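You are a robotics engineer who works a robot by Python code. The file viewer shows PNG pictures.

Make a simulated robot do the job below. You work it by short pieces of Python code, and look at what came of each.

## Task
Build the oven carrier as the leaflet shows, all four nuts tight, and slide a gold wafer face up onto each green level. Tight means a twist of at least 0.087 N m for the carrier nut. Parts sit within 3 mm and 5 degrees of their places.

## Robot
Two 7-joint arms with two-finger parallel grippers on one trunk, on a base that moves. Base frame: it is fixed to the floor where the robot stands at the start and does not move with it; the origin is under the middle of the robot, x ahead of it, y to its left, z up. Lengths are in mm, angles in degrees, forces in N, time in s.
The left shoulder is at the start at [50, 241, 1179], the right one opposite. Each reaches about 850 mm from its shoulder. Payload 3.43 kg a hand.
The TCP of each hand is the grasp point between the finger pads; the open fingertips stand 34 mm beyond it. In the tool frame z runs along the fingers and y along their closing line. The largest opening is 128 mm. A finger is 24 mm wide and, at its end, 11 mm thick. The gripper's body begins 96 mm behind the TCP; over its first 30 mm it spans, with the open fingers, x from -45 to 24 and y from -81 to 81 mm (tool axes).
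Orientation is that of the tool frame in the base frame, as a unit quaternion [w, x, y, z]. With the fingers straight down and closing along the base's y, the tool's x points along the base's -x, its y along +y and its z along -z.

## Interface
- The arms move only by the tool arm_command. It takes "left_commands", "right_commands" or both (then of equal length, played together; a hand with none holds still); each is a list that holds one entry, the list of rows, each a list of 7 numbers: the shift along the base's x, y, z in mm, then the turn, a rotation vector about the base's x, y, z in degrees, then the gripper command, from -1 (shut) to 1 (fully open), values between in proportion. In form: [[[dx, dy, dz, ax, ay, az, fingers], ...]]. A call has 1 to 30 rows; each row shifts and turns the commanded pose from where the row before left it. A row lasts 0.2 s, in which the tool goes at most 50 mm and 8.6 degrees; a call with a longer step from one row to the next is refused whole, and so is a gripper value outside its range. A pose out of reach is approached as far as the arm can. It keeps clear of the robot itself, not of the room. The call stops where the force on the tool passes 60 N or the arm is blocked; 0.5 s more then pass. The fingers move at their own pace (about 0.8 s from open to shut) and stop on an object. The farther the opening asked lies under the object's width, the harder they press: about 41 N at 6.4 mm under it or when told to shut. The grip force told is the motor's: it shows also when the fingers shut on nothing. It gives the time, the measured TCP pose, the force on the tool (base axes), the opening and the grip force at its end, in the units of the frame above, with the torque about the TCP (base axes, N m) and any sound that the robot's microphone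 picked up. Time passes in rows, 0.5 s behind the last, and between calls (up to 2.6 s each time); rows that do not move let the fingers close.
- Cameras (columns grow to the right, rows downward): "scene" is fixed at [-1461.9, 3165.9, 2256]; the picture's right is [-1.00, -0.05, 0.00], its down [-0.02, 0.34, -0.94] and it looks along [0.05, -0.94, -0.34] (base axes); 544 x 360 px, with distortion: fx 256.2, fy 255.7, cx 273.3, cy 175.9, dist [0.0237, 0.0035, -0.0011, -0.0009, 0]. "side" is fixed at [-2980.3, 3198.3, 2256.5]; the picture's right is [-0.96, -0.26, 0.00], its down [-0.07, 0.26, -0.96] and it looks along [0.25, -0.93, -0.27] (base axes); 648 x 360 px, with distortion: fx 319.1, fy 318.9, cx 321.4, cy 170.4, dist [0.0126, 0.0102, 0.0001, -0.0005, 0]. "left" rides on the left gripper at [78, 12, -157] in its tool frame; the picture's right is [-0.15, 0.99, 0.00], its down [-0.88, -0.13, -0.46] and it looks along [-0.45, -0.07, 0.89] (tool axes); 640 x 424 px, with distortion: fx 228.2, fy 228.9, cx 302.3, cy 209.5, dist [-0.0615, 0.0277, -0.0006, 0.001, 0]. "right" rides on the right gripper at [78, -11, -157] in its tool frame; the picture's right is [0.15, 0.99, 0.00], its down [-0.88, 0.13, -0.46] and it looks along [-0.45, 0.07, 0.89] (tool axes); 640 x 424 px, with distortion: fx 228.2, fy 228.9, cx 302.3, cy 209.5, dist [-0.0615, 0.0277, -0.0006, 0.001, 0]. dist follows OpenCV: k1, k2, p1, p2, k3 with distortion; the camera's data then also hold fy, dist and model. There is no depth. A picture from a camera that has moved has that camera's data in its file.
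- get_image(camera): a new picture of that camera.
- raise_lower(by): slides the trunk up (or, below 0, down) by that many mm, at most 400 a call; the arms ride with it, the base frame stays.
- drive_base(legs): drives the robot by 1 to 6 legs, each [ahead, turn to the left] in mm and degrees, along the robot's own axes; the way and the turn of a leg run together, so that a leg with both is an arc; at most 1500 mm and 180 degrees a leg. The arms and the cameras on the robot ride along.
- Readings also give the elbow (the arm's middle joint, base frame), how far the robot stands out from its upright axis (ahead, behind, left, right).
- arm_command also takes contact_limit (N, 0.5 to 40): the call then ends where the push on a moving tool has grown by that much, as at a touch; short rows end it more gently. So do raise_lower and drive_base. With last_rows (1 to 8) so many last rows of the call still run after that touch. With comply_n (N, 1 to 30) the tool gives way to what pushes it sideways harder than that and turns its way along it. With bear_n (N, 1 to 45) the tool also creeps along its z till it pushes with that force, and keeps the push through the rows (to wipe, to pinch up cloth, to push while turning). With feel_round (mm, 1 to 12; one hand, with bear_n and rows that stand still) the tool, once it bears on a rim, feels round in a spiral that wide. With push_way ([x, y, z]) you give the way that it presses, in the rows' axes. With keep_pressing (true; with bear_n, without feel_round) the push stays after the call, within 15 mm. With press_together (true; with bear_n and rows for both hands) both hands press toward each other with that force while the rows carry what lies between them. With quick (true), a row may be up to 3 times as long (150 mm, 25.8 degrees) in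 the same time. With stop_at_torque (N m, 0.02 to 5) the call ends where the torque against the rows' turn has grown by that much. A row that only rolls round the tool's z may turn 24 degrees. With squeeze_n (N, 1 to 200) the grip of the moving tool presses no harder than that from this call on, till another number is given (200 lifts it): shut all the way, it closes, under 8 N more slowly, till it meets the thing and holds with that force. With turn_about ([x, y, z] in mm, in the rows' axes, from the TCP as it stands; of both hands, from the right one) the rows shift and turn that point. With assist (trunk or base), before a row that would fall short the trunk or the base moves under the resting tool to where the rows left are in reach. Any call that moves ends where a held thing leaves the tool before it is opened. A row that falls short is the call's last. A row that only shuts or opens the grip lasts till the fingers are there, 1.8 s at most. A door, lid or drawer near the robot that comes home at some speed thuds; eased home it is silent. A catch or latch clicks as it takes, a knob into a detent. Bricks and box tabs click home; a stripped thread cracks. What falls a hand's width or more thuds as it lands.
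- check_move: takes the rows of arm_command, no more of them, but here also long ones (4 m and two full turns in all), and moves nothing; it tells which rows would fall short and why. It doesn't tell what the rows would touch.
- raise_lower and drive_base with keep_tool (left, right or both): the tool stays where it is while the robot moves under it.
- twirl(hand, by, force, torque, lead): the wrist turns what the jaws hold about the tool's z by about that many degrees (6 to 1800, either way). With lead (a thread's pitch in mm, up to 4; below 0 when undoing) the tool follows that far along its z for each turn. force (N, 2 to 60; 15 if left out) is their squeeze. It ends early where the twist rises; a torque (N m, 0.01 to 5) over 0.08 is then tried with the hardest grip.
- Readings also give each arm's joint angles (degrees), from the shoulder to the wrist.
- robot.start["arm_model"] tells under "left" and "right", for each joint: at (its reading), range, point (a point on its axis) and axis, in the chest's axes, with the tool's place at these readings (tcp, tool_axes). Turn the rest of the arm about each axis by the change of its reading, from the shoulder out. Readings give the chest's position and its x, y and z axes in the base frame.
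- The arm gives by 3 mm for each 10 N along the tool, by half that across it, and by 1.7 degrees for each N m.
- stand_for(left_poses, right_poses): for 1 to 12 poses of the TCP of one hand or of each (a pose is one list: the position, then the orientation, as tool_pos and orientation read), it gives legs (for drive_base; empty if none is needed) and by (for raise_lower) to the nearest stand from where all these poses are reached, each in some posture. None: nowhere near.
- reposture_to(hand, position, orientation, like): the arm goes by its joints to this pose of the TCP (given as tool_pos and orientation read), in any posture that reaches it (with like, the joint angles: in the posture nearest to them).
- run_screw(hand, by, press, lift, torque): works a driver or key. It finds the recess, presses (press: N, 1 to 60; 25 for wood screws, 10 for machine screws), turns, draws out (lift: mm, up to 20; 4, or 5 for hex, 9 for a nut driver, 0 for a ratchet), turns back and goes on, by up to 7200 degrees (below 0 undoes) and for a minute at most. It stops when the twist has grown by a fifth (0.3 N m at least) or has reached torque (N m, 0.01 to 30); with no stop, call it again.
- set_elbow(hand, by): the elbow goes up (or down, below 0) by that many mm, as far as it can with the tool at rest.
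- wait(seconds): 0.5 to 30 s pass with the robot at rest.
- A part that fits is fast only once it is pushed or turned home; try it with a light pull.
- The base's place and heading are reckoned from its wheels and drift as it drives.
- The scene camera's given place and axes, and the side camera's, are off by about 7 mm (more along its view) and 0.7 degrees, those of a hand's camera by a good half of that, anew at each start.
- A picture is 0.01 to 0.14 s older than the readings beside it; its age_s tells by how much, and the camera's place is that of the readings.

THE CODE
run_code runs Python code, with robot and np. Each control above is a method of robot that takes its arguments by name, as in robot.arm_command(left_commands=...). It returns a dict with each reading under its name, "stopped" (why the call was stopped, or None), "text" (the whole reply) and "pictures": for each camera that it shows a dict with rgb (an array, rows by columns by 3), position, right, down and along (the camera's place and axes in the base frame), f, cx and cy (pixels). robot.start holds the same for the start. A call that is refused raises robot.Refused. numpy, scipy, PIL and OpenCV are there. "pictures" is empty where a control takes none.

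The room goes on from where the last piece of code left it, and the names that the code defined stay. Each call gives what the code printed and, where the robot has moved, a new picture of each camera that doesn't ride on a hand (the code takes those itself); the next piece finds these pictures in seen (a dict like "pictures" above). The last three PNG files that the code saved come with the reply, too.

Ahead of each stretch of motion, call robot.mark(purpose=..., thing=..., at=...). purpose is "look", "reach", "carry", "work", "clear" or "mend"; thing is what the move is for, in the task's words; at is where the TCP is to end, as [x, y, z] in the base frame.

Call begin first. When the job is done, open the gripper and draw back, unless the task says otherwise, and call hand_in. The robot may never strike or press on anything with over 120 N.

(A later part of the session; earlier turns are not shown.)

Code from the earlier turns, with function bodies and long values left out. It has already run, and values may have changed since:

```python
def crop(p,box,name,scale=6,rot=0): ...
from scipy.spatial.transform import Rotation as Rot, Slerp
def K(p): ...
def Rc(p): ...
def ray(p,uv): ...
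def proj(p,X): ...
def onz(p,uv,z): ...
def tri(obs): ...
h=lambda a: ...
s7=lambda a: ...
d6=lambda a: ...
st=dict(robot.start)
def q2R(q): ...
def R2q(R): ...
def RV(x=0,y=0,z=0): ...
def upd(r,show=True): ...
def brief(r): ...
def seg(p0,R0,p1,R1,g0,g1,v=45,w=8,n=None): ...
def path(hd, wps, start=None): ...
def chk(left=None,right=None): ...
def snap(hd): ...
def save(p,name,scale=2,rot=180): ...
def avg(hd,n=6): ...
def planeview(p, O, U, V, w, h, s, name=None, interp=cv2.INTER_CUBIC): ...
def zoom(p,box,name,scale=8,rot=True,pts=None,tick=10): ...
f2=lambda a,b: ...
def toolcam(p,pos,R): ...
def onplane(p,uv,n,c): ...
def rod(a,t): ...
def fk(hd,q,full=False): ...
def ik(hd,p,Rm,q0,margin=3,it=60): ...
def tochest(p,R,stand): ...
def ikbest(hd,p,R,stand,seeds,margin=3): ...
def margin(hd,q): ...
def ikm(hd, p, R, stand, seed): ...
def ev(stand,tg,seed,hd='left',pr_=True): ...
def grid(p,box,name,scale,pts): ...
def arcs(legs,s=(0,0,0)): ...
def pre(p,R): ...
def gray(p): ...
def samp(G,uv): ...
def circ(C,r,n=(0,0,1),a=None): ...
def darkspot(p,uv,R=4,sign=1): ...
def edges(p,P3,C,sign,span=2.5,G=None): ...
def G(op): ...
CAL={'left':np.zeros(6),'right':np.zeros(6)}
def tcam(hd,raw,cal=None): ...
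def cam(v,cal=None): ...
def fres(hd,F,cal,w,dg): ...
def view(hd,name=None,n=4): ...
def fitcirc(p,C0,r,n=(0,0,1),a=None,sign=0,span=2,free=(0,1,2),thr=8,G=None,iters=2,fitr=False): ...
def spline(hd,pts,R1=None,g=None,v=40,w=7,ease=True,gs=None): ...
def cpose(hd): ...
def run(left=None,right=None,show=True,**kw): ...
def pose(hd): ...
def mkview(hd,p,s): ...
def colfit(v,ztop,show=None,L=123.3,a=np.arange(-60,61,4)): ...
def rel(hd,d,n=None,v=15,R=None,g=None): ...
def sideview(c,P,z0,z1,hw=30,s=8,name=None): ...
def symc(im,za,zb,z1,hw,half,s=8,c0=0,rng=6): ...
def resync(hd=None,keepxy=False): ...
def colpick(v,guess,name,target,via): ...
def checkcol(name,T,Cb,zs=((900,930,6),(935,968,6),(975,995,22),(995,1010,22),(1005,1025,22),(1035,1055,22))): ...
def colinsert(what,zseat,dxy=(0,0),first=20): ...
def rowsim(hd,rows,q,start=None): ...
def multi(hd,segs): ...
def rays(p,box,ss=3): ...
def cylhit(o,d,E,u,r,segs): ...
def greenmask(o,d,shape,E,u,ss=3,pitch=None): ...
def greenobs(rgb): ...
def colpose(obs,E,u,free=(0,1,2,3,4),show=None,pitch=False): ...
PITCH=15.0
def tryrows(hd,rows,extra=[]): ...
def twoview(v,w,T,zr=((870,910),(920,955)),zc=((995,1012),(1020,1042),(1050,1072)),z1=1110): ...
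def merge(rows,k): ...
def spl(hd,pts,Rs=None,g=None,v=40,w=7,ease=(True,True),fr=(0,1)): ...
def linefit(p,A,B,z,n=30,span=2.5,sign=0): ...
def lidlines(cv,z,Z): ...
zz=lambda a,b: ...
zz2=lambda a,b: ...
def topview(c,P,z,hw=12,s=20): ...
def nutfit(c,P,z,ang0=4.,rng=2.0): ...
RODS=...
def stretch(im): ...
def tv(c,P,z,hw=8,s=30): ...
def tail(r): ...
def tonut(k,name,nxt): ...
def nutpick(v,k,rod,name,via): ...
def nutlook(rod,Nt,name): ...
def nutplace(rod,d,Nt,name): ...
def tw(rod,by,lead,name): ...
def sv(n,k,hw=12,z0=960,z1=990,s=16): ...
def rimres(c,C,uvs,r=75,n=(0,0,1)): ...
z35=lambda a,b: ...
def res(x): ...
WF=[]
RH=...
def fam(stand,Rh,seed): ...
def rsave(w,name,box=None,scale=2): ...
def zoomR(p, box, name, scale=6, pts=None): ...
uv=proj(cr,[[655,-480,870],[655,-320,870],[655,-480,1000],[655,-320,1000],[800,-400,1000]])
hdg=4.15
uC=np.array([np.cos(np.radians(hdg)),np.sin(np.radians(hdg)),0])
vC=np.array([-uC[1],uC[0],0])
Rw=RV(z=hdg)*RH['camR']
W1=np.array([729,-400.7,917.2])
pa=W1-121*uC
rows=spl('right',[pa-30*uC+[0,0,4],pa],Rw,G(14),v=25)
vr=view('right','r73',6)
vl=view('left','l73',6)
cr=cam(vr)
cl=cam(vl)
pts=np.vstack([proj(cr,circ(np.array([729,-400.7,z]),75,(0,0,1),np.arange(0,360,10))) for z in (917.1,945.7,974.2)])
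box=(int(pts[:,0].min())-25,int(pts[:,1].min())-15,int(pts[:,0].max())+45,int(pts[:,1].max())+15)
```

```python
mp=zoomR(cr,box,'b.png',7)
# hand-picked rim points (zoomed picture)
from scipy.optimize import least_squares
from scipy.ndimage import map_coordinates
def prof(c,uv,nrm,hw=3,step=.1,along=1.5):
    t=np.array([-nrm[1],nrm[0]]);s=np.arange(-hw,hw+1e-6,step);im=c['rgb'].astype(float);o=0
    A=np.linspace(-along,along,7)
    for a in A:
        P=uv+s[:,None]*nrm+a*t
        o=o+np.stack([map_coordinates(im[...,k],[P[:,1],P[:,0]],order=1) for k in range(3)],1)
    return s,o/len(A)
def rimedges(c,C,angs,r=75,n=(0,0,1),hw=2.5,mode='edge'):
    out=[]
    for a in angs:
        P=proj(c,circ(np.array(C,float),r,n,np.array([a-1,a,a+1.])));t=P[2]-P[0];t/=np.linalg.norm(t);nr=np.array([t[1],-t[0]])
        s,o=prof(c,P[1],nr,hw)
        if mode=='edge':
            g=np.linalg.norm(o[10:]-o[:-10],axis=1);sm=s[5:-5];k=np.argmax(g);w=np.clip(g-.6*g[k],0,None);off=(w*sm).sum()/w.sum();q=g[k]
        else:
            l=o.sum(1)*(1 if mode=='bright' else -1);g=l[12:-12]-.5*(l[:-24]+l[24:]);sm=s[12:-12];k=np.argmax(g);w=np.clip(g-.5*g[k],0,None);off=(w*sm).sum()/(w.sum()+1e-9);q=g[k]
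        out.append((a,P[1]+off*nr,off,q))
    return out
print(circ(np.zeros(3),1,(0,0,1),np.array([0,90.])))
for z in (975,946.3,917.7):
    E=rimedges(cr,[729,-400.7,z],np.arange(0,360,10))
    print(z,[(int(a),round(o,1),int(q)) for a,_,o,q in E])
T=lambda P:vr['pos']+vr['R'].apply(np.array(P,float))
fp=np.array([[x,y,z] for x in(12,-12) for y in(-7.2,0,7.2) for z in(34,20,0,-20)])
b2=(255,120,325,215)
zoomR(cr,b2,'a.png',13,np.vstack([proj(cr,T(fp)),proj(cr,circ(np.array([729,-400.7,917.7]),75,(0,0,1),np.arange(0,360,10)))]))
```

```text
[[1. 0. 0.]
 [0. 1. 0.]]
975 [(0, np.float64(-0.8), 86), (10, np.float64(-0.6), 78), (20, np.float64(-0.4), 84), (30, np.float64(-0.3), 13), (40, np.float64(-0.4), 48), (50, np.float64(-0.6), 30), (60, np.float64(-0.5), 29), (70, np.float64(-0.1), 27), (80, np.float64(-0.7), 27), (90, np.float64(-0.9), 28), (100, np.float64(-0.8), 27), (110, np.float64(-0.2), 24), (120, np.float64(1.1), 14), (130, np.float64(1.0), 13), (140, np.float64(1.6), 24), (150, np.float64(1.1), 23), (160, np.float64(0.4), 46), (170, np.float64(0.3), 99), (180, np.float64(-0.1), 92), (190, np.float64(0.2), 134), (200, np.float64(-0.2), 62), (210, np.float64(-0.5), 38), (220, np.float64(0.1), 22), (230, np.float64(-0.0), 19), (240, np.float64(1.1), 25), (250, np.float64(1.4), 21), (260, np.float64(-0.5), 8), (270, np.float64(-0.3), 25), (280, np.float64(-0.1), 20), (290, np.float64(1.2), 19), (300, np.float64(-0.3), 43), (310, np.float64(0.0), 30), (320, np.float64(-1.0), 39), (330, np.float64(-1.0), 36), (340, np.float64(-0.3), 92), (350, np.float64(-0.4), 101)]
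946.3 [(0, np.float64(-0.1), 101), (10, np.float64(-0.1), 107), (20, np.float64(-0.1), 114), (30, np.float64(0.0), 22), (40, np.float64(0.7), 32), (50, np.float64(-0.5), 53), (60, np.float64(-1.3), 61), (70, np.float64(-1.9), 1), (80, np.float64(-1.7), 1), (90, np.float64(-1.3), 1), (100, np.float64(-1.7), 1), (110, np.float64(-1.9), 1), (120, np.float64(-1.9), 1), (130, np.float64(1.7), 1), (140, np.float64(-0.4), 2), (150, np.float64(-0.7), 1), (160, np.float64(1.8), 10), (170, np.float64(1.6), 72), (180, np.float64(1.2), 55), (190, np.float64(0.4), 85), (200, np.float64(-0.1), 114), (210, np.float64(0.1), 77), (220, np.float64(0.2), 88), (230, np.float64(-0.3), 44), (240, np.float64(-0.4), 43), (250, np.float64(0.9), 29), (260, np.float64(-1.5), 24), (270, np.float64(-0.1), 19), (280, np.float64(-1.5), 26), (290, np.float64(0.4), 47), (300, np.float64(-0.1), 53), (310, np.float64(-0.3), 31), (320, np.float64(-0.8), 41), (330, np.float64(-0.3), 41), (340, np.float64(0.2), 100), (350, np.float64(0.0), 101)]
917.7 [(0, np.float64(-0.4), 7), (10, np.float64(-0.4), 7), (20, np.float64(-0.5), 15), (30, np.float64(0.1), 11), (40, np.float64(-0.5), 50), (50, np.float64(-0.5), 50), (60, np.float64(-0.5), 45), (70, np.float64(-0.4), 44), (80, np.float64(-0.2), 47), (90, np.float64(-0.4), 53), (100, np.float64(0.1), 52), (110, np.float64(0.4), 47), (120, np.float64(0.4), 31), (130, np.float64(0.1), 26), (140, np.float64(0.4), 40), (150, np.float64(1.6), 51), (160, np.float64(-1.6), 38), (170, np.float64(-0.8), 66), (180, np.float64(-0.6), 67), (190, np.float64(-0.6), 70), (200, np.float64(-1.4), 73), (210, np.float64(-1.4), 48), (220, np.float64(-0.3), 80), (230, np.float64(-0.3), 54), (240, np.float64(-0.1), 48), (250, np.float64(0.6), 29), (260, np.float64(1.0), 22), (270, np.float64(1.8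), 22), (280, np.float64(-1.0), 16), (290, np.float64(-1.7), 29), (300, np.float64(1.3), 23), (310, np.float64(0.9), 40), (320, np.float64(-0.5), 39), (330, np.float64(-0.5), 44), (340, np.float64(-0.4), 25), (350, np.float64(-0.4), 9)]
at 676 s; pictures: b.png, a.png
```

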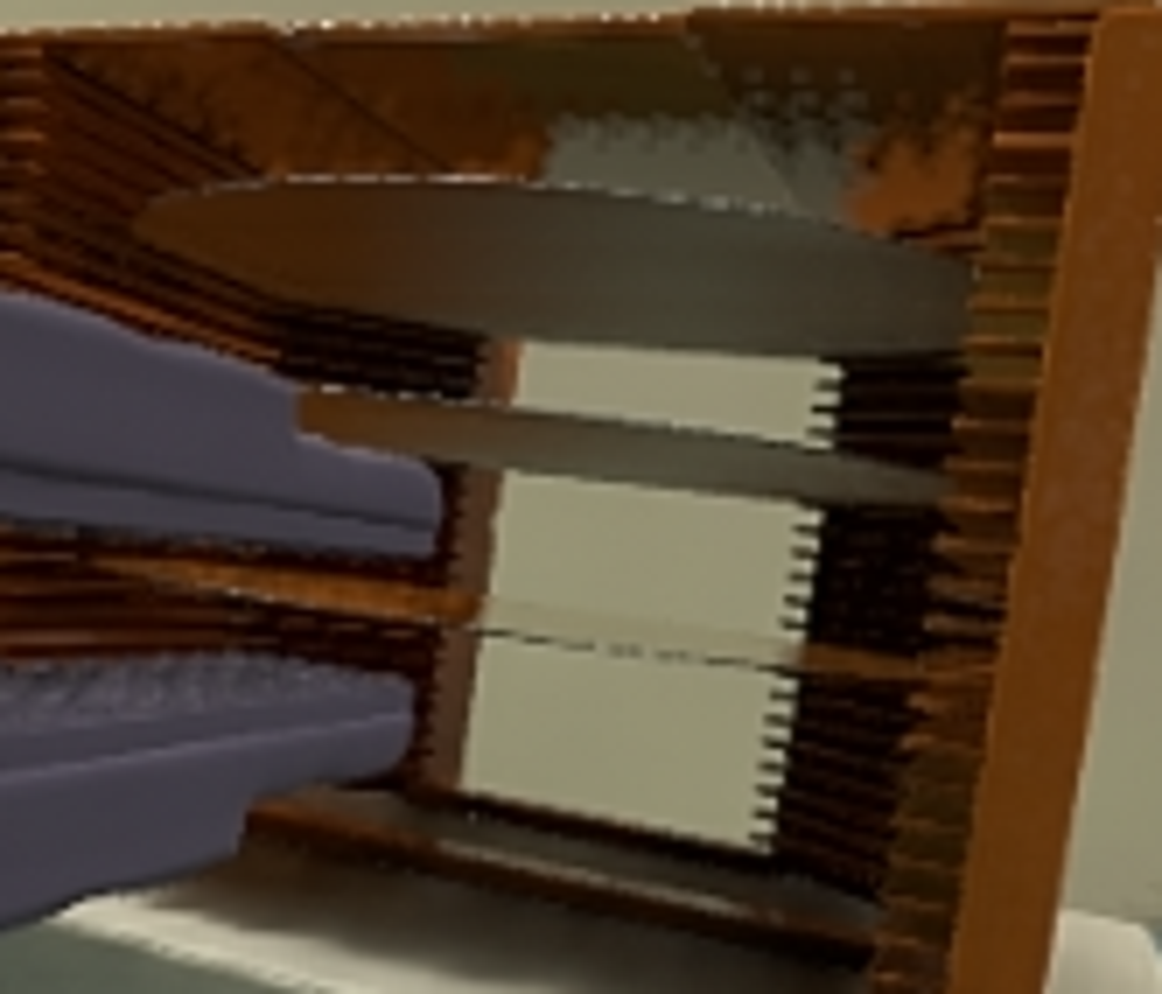

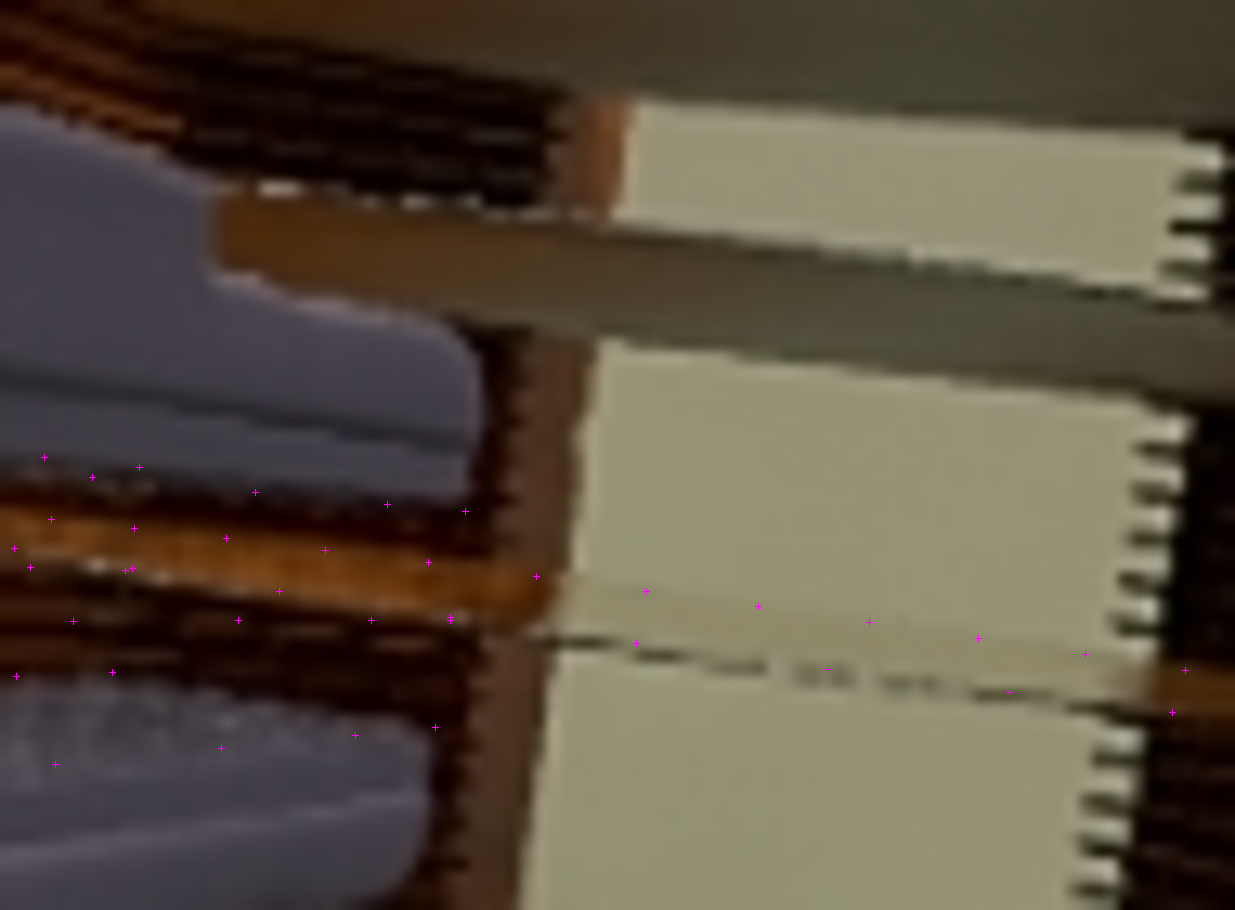

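```python
def wobs(c,C,spec):
    O=[]
    for k,(z,sp) in enumerate(spec):
        for angs,dz,mode in sp:
            for a,uv,off,q in rimedges(c,[C[0],C[1],z+dz],angs,mode=mode,hw=3 if mode!='edge' else 2.2):
                if q>6: O.append((k,dz,uv,a))
    return O
spec=[(975.2,[(list(range(0,25,5))+list(range(40,112,8))+list(range(335,360,5)),-.35,'edge'),(range(150,215,5),0,'bright')]),
      (946.3,[(list(range(0,25,5))+list(range(340,360,5))+[300,310],-.35,'edge'),(range(172,190,4),0,'bright'),(range(202,225,4),.35,'edge')]),
      (917.6,[(list(range(40,112,8))+[320,325,330]+list(range(340,360,5))+list(range(0,25,5)),.35,'edge'),(range(196,222,3),0,'dark')])]
O=wobs(cr,(729,-400.7),spec)
def tilt(c,rv,about):
    q=dict(c);R=RV(*rv);q['position']=about+R.apply(c['position']-about)
    for k in('right','down','along'): q[k]=R.apply(c[k])
    return q
def wres(x,c,O,about):
    q=tilt(c,[x[5],x[6],0],about)
    return np.concatenate([rimres(q,np.array([x[0],x[1],x[2+k]+dz]),[uv]) for k,dz,uv,a in O])
for fix in (True,False):
    f=lambda x:np.r_[wres(x,cr,O,vr['pos']),x[5:]*(100 if fix else .1)]
    s=least_squares(f,[729,-400.7,975.2,946.3,917.6,0,0],loss='soft_l1',f_scale=.25,diff_step=None,x_scale=[1,1,1,1,1,.2,.2])
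    print(s.x,np.sqrt(np.mean(s.fun**2)))
print([(k,int(a),round(float(e),1)) for (k,dz,uv,a),e in zip(O,s.fun)])
print(vr['pos'],np.degrees((vr['R']*Rw.inv()).as_rotvec()))
```

```text
[ 735.07 -397.86  976.89  947.    917.47   -0.      0.  ] 0.3312719588106025
[ 729.98 -400.8   975.24  946.13  917.08   -0.23    0.24] 0.22148975020750877
[(0, 0, -0.3), (0, 5, -0.2), (0, 10, -0.1), (0, 15, -0.0), (0, 20, 0.1), (0, 40, 0.1), (0, 48, 0.1), (0, 56, 0.1), (0, 64, 0.4), (0, 72, 0.5), (0, 80, -0.2), (0, 88, -0.4), (0, 96, -0.3), (0, 104, -0.1), (0, 335, 0.9), (0, 340, 0.1), (0, 345, -0.1), (0, 350, -0.0), (0, 355, -0.2), (0, 150, 0.1), (0, 155, 0.2), (0, 160, -0.1), (0, 165, 0.4), (0, 170, 0.0), (0, 175, -0.2), (0, 180, -0.3), (0, 185, -0.1), (0, 190, 0.1), (0, 195, -0.4), (0, 200, 0.2), (0, 205, -0.0), (0, 210, -0.1), (1, 0, 0.1), (1, 5, -0.1), (1, 10, 0.1), (1, 15, -0.0), (1, 20, 0.1), (1, 340, 0.3), (1, 345, 0.1), (1, 350, 0.2), (1, 355, 0.0), (1, 300, 0.1), (1, 310, -0.4), (1, 172, 0.3), (1, 176, 0.4), (1, 180, 0.5), (1, 184, 0.1), (1, 188, 0.5), (1, 202, -0.2), (1, 206, -0.3), (1, 210, -0.2), (1, 214, 0.0), (1, 218, 0.0), (1, 222, -0.1), (2, 40, -0.1), (2, 48, -0.1), (2, 56, -0.1), (2, 64, 0.1), (2, 72, 0.0), (2, 80, 0.2), (2, 88, -0.1), (2, 96, 0.1), (2, 104, 0.2), (2, 320, -0.2), (2, 325, -0.1), (2, 330, -0.2), (2, 340, -0.1), (2, 345, -0.3), (2, 350, -0.0), (2, 355, -0.1), (2, 0, 0.0), (2, 5, 0.1), (2, 10, 0.1), (2, 15, 0.2), (2, 20, -0.0), (2, 196, -0.3), (2, 199, 0.1), (2, 202, -0.1), (2, 205, -0.3), (2, 208, -0.2), (2, 211, -0.1), (2, 214, 0.2), (2, 217, 0.1), (2, 220, 0.3)]
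[ 607.9 -409.5  917.9] [ 0.19 -0.39 -0.31]
at 676 s; pictures: none, as the robot has not moved
```

```python
r=run(right=rel('right',33*uC+.4*vC,n=4),contact_limit=3)
if not r['stopped']:
    vr=view('right','r74',4); cr=cam(vr)
    zoomR(cr,(235,90,345,235),'a.png',8)
    r=run(right=[[0,0,0,0,0,0,-1]])
    r=robot.wait(seconds=.5);upd(r,False);print(r['right_mean force'],r['right_moment'],r['right_opening'],r['right_grip_force'])
    vr=view('right','r75',4); cr=cam(vr)
    zoomR(cr,(235,90,345,235),'b.png',8)
```

```text
t 677.3 stopped: None
  right [641.5, -405.4, 917.7] err [0.3  1.27 0.5 ] [ 0.19 -0.39 -0.31] F [0.0, 0.3, 0.2] M [0.03, -0.02, -0.02] op 14.4 gf 0.0
t 677.8 stopped: None
  right [641.5, -405.6, 918.0] err [0.3  1.07 0.8 ] [0.28 0.07 0.03] F [-0.28, -0.11, -0.18] M [0.0, 0.04, 0.0] op 0.0 gf 36.6
[0.22, 0.53, -0.05] [0.03, 0.04, 0.05] 0.0 36.8
at 678 s; pictures: scene, side, a.png, b.png
```

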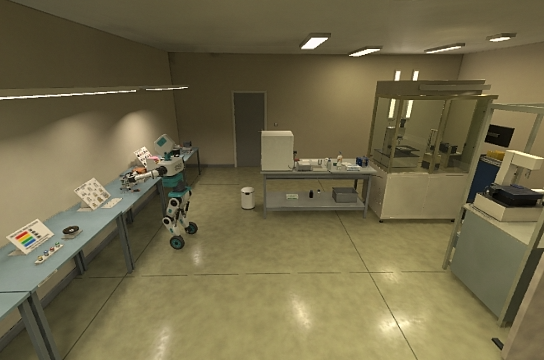

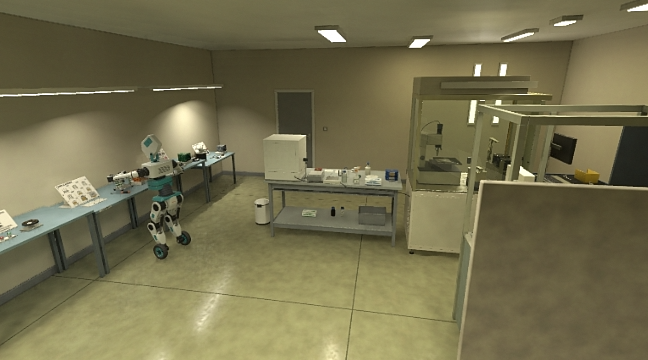

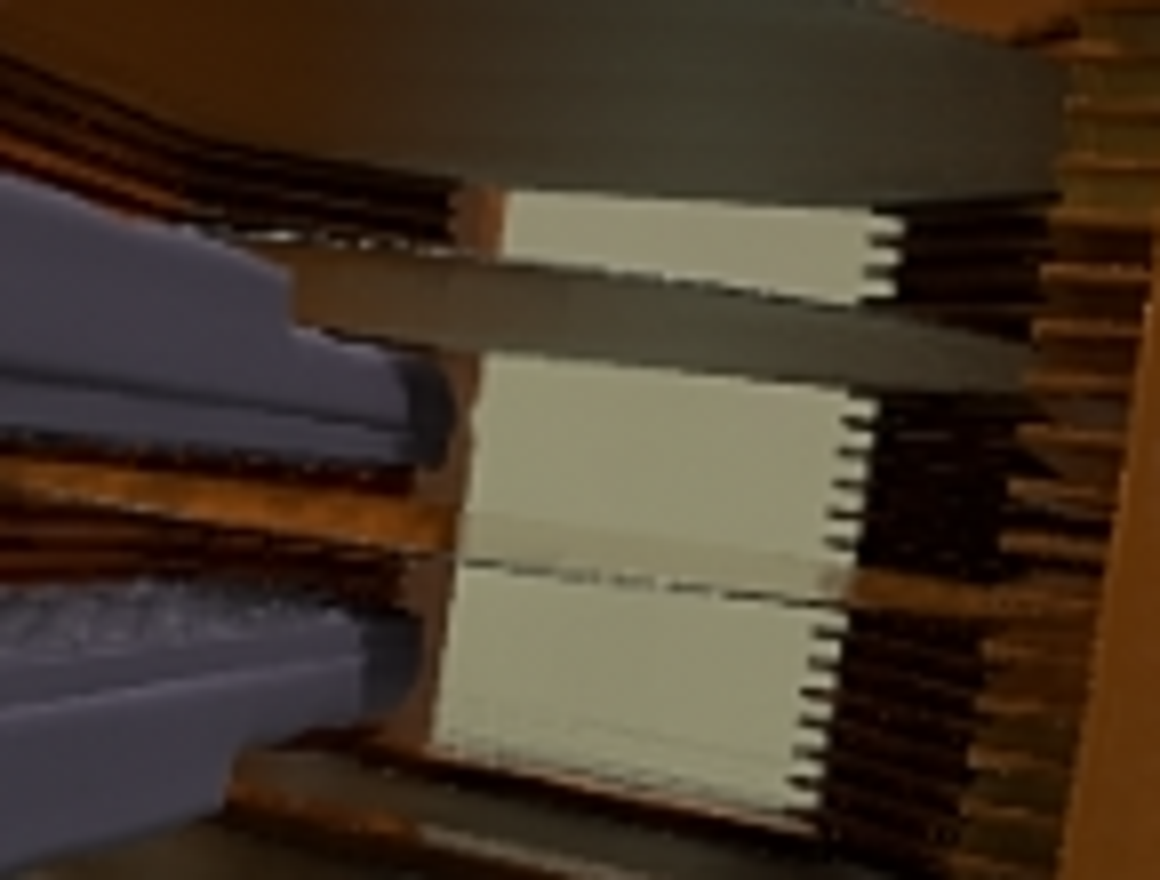

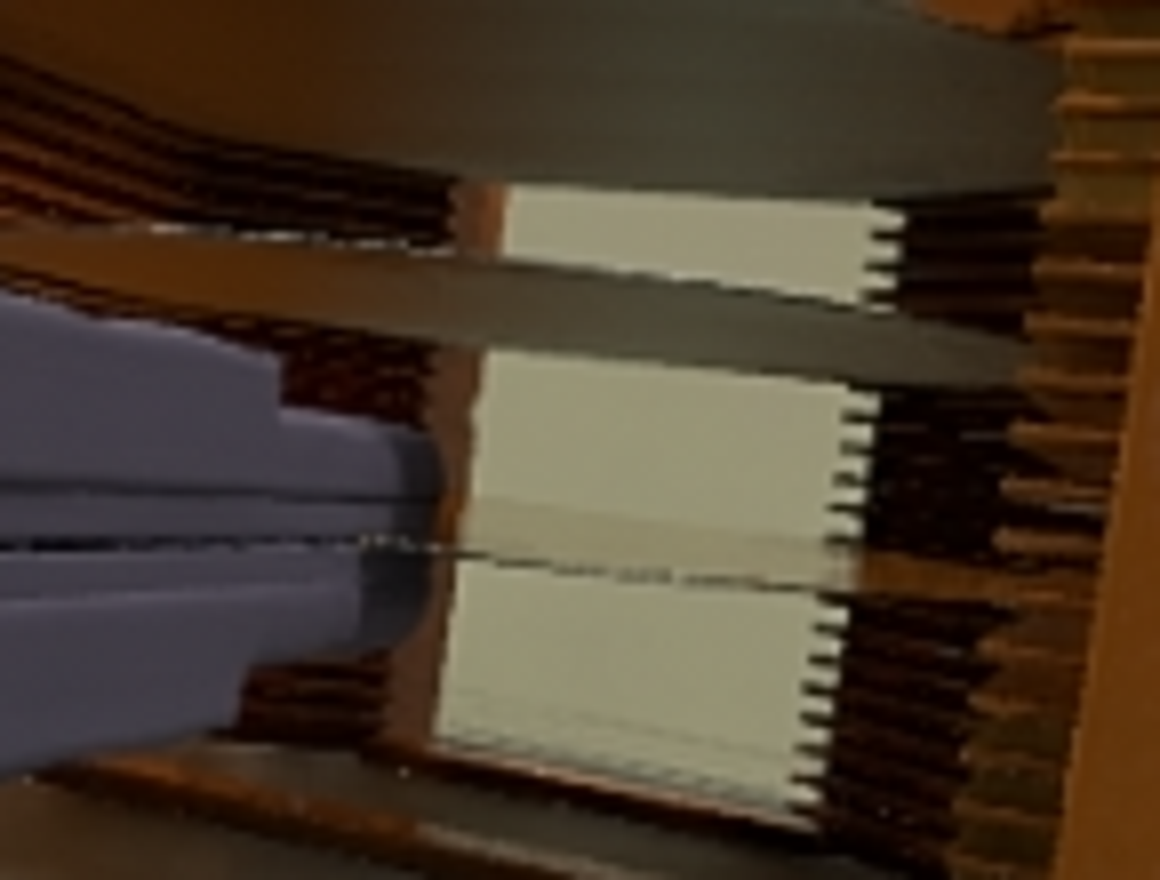

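```python
print(RODS)
rods=np.array([np.array(RODS[k])[:2] for k in RODS]) if isinstance(RODS,dict) else np.array(RODS)[:,:2]
print(rods)
p0,R0=pose('right')
Cf=np.array([748,-145.2,0.])
Rp=Rot.from_rotvec(np.radians(2)*vC)*Rw
print(Rp.apply([0,0,1]))
pre=Cf-(89+85)*uC+[0,0,888]
pts=[p0-100*uC,p0-150*uC+[0,4,0],np.array([482,-335,912]),np.array([505,-215,897]),pre-22*uC+[0,-3,1],pre]
rows=spl('right',pts,Rp,v=45)
print(len(rows),tryrows('right',rows,[list(85*uC)+[0,0,0,-1],[0,0,-4,0,0,0,-1]]))
robot.mark(purpose='carry',thing='gold wafer to the lowest green level',at=list(map(float,Cf-89*uC+[0,0,885])))
r=run(right=rel('right',-100*uC,n=10),contact_limit=4)
vr=view('right','r76',6); cr=cam(vr); rsave(vr,'a.png')
zoomR(cr,(235,70,345,270),'b.png',6)
```

```text
{'RR': array([ 820.8, -181.9,  977.7]), 'RL': array([814.5, -98.3, 977.7]), 'FL': array([725.4, -64.6, 977.7]), 'FR': array([ 737.2, -228.6,  977.7])}
[[ 820.8 -181.9]
 [ 814.5  -98.3]
 [ 725.4  -64.6]
 [ 737.2 -228.6]]
[ 1.    0.07 -0.03]
12 every row is in reach
t 682.9 stopped: None
  right [540.7, -412.5, 916.0] err [-0.76  1.41 -1.2 ] [0.28 0.07 0.03] F [1.0, 1.0, 0.5] M [0.02, 0.01, -0.02] op 0.0 gf 37.3
at 683 s; pictures: scene, side, a.png, b.png
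```

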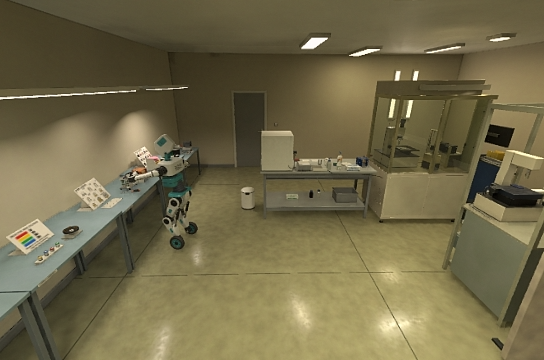

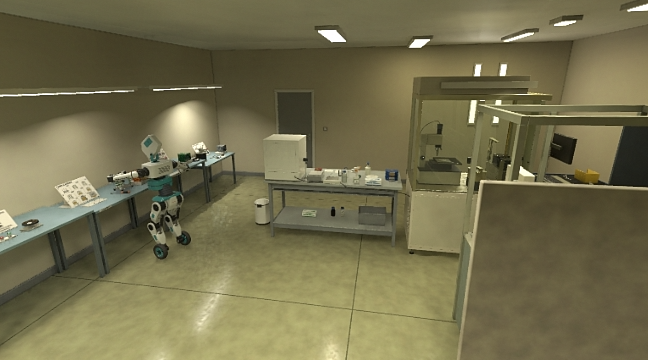

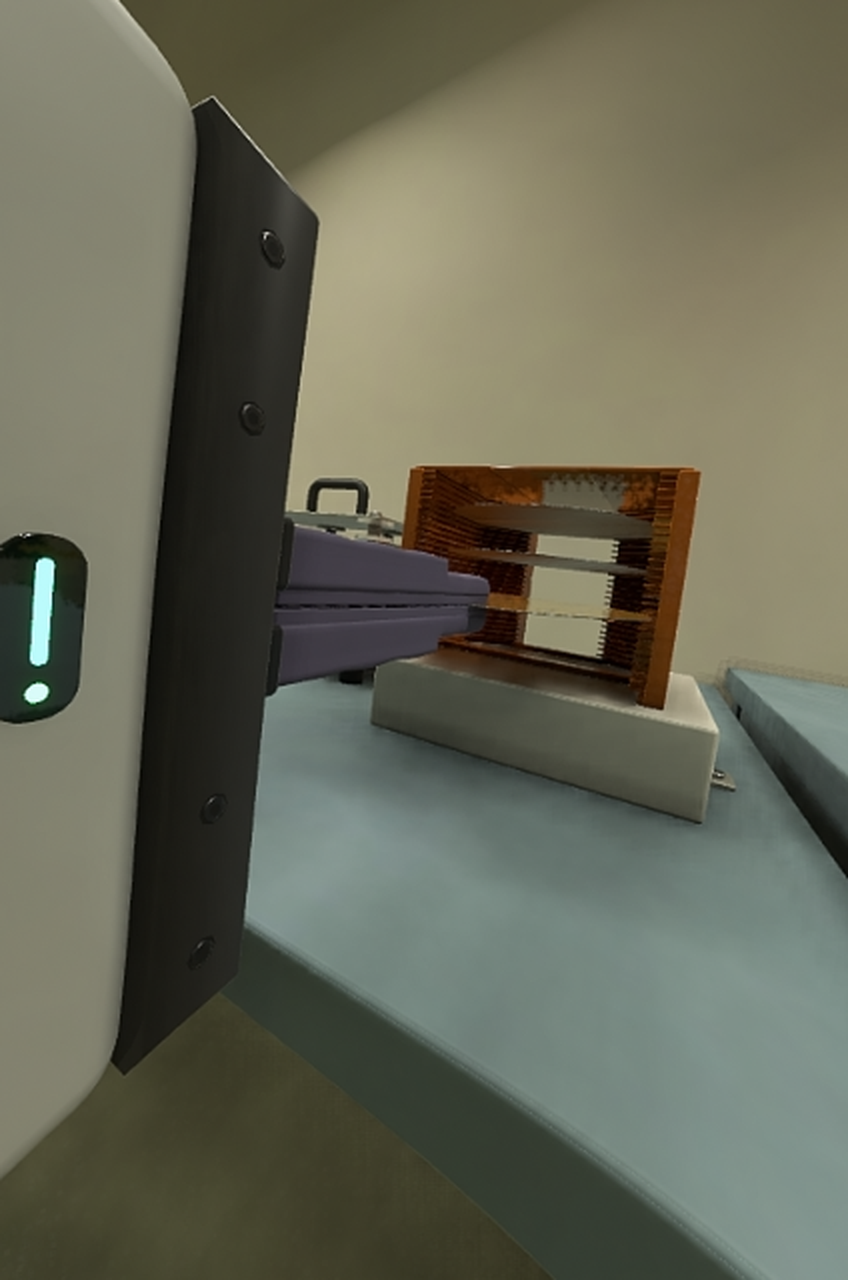

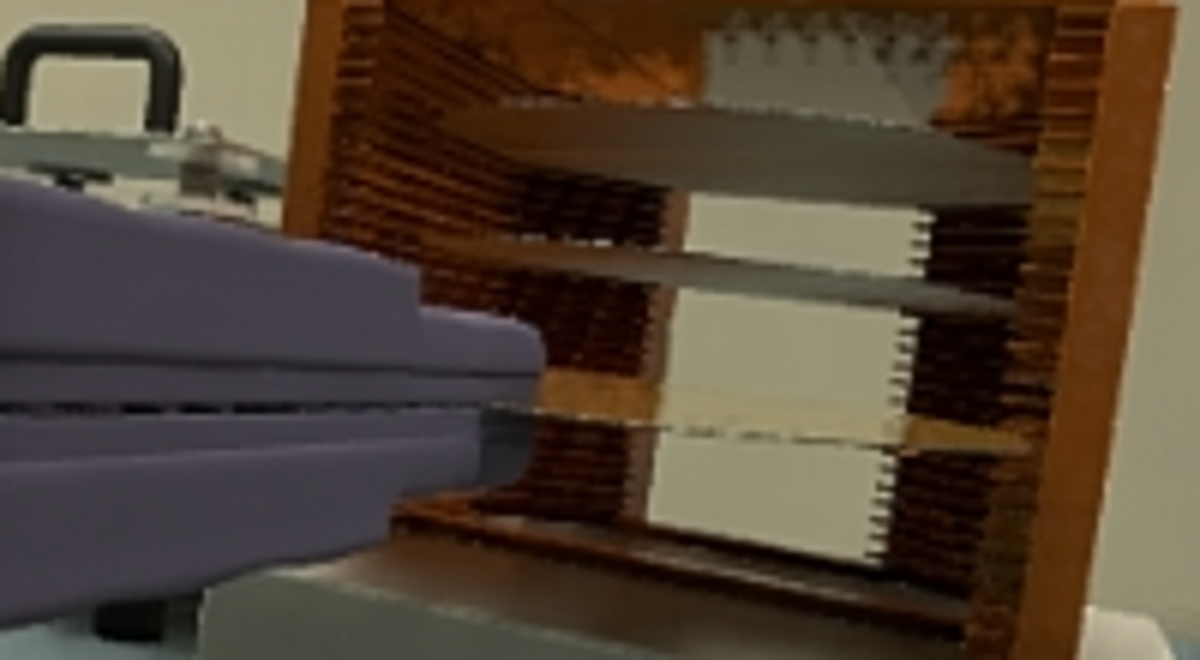

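```python
p1,_=pose('right')
pts=[p1-35*uC+[0,1,0],p1-60*uC+[0,25,0],np.array([480,-320,912]),np.array([505,-215,898]),pre-25*uC+[0,-4,1.5],pre]
rows=spl('right',pts,Rp,v=36,fr=(.2,.9))
P=p1+np.cumsum(np.array(rows)[:,:3],0);Wc=P+89*uC
def mind(Wc,Q):
    S=np.vstack([np.linspace(a,b,10) for a,b in zip(Wc[:-1],Wc[1:])]);return np.linalg.norm(S[:,:2]-Q,axis=1).min()-75
print(len(rows),[round(mind(Wc,np.array(q)),1) for q in([661,-322],[660,-310],[671,-480],[737.2,-228.6],[725.4,-64.6])])
t=tryrows('right',rows);print(t)
if t.startswith('every'):
    r=run(right=rows)
    vr=view('right','r77',8); vl=view('left','l77',8); cr=cam(vr); cl=cam(vl)
    rsave(vr,'a.png'); save(vl['raw'],'b.png')
    zoomR(cr,(200,70,345,260),'c.png',6)
```

```text
12 [np.float64(17.1), np.float64(15.8), np.float64(16.6), np.float64(32.0), np.float64(31.7)]
every row is in reach
t 685.7 stopped: None
  right [574.4, -158.7, 889.4] err [-0.06 -0.91  1.4 ] [ 0.08 -0.05  0.21] F [-0.3, 0.4, -0.4] M [0.02, 0.05, 0.03] op 0.0 gf 36.9
at 686 s; pictures: scene, side, a.png, b.png, c.png
```

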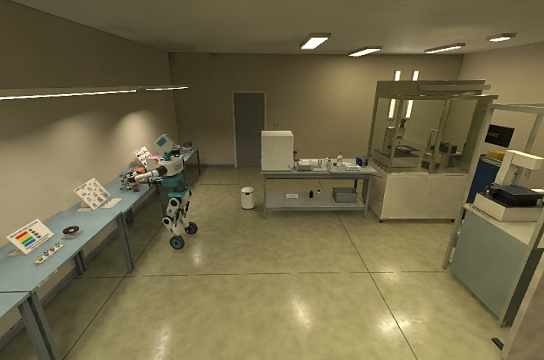

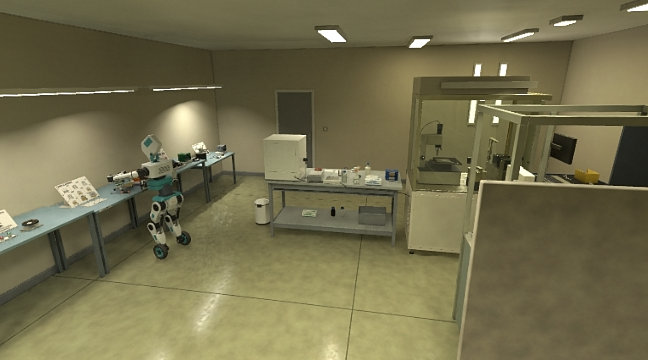

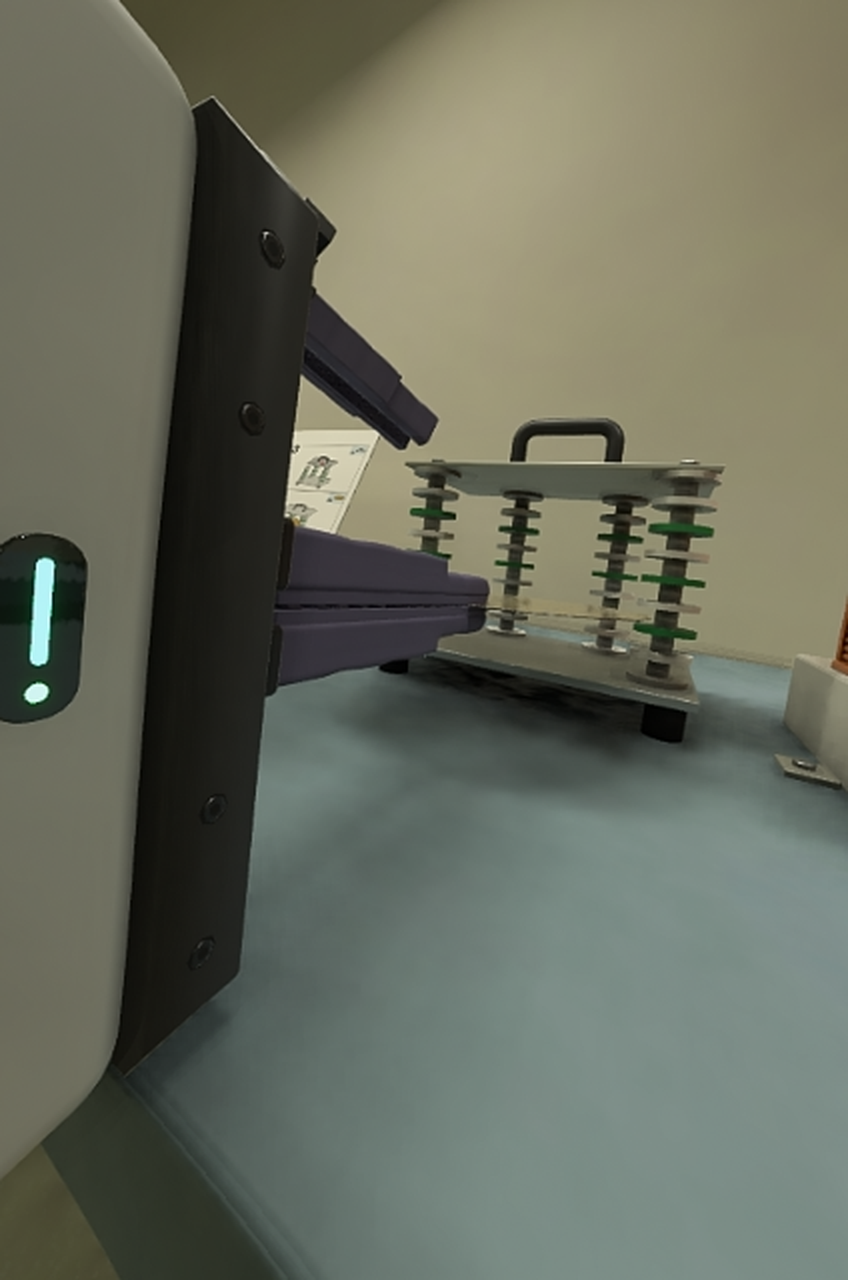

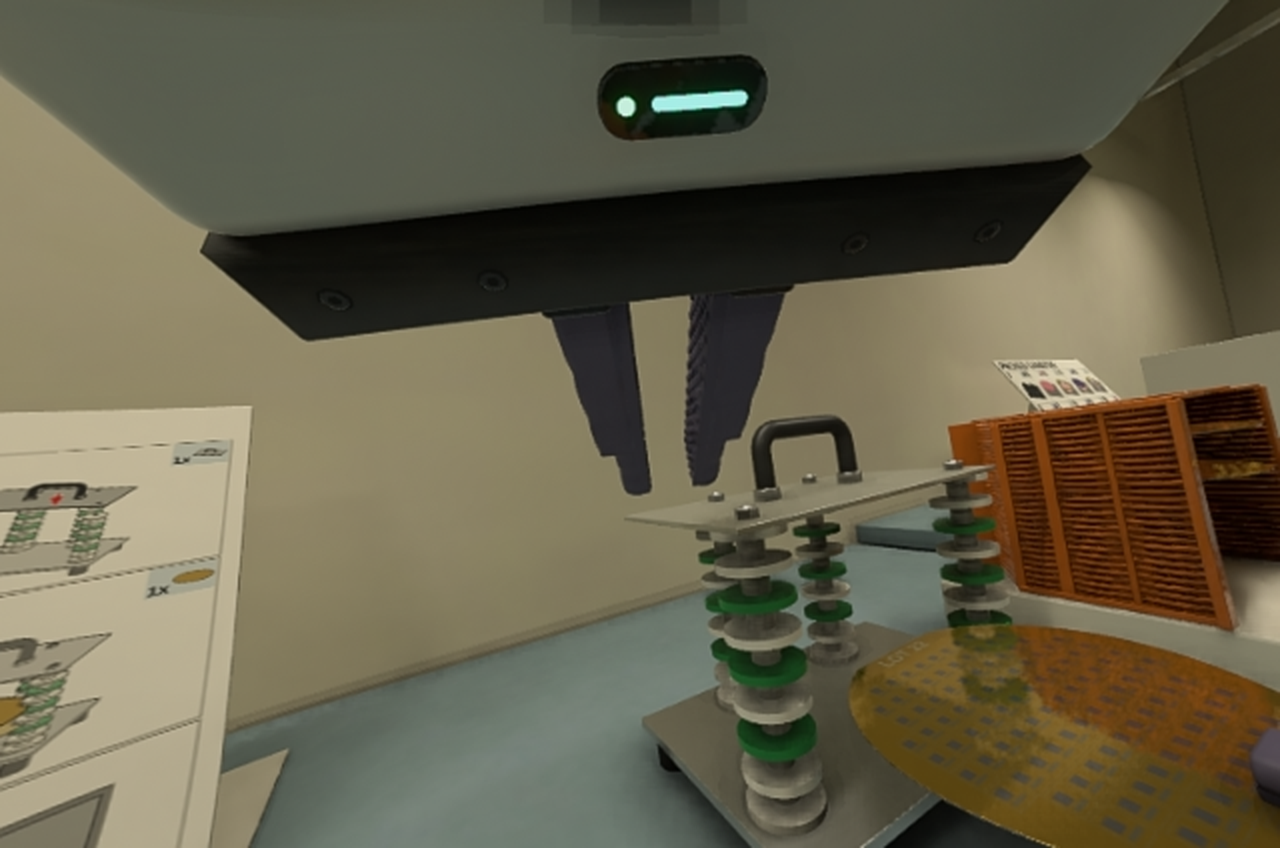

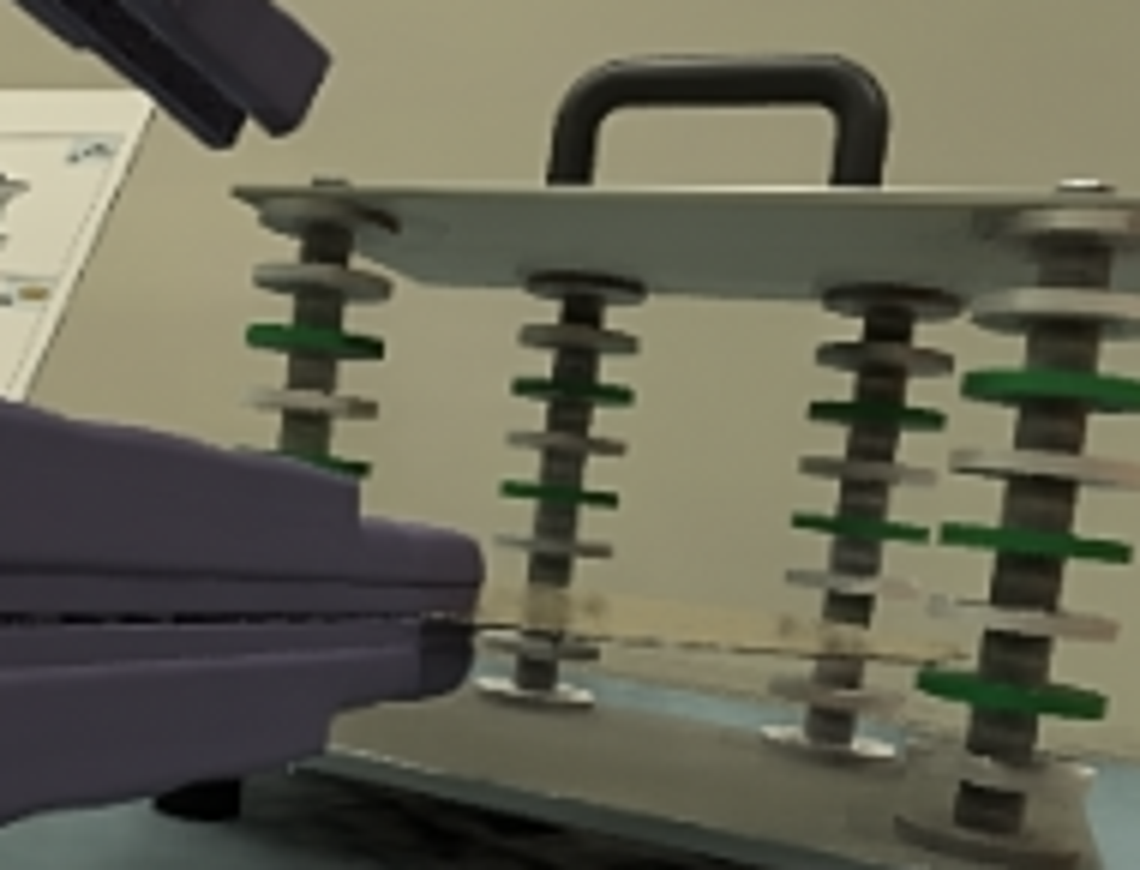

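```python
print(PITCH)
uv=np.vstack([proj(cl,circ(np.array([*RODS[k][:2],z]),17.5,(0,0,1),np.arange(0,360,30))) for k in RODS for z in(879,909,939)]+[proj(cl,circ(vr['pos']+vr['R'].apply([0,0,89]),75,vr['R'].apply([0,-1,0]),np.arange(0,360,10)))])
zoom(cl,(0,0,300,200),'a.png',5,pts=uv)
uv=np.vstack([proj(cr,circ(np.array([*RODS[k][:2],z]),17.5,(0,0,1),np.arange(0,360,30))) for k in RODS for z in(879,909,939)]+[proj(cr,circ(vr['pos']+vr['R'].apply([0,0,89]),75,vr['R'].apply([0,-1,0]),np.arange(0,360,10)))])
zoomR(cr,(220,55,355,235),'b.png',8,uv)
```

```text
15.0
at 686 s; pictures: a.png, b.png
```

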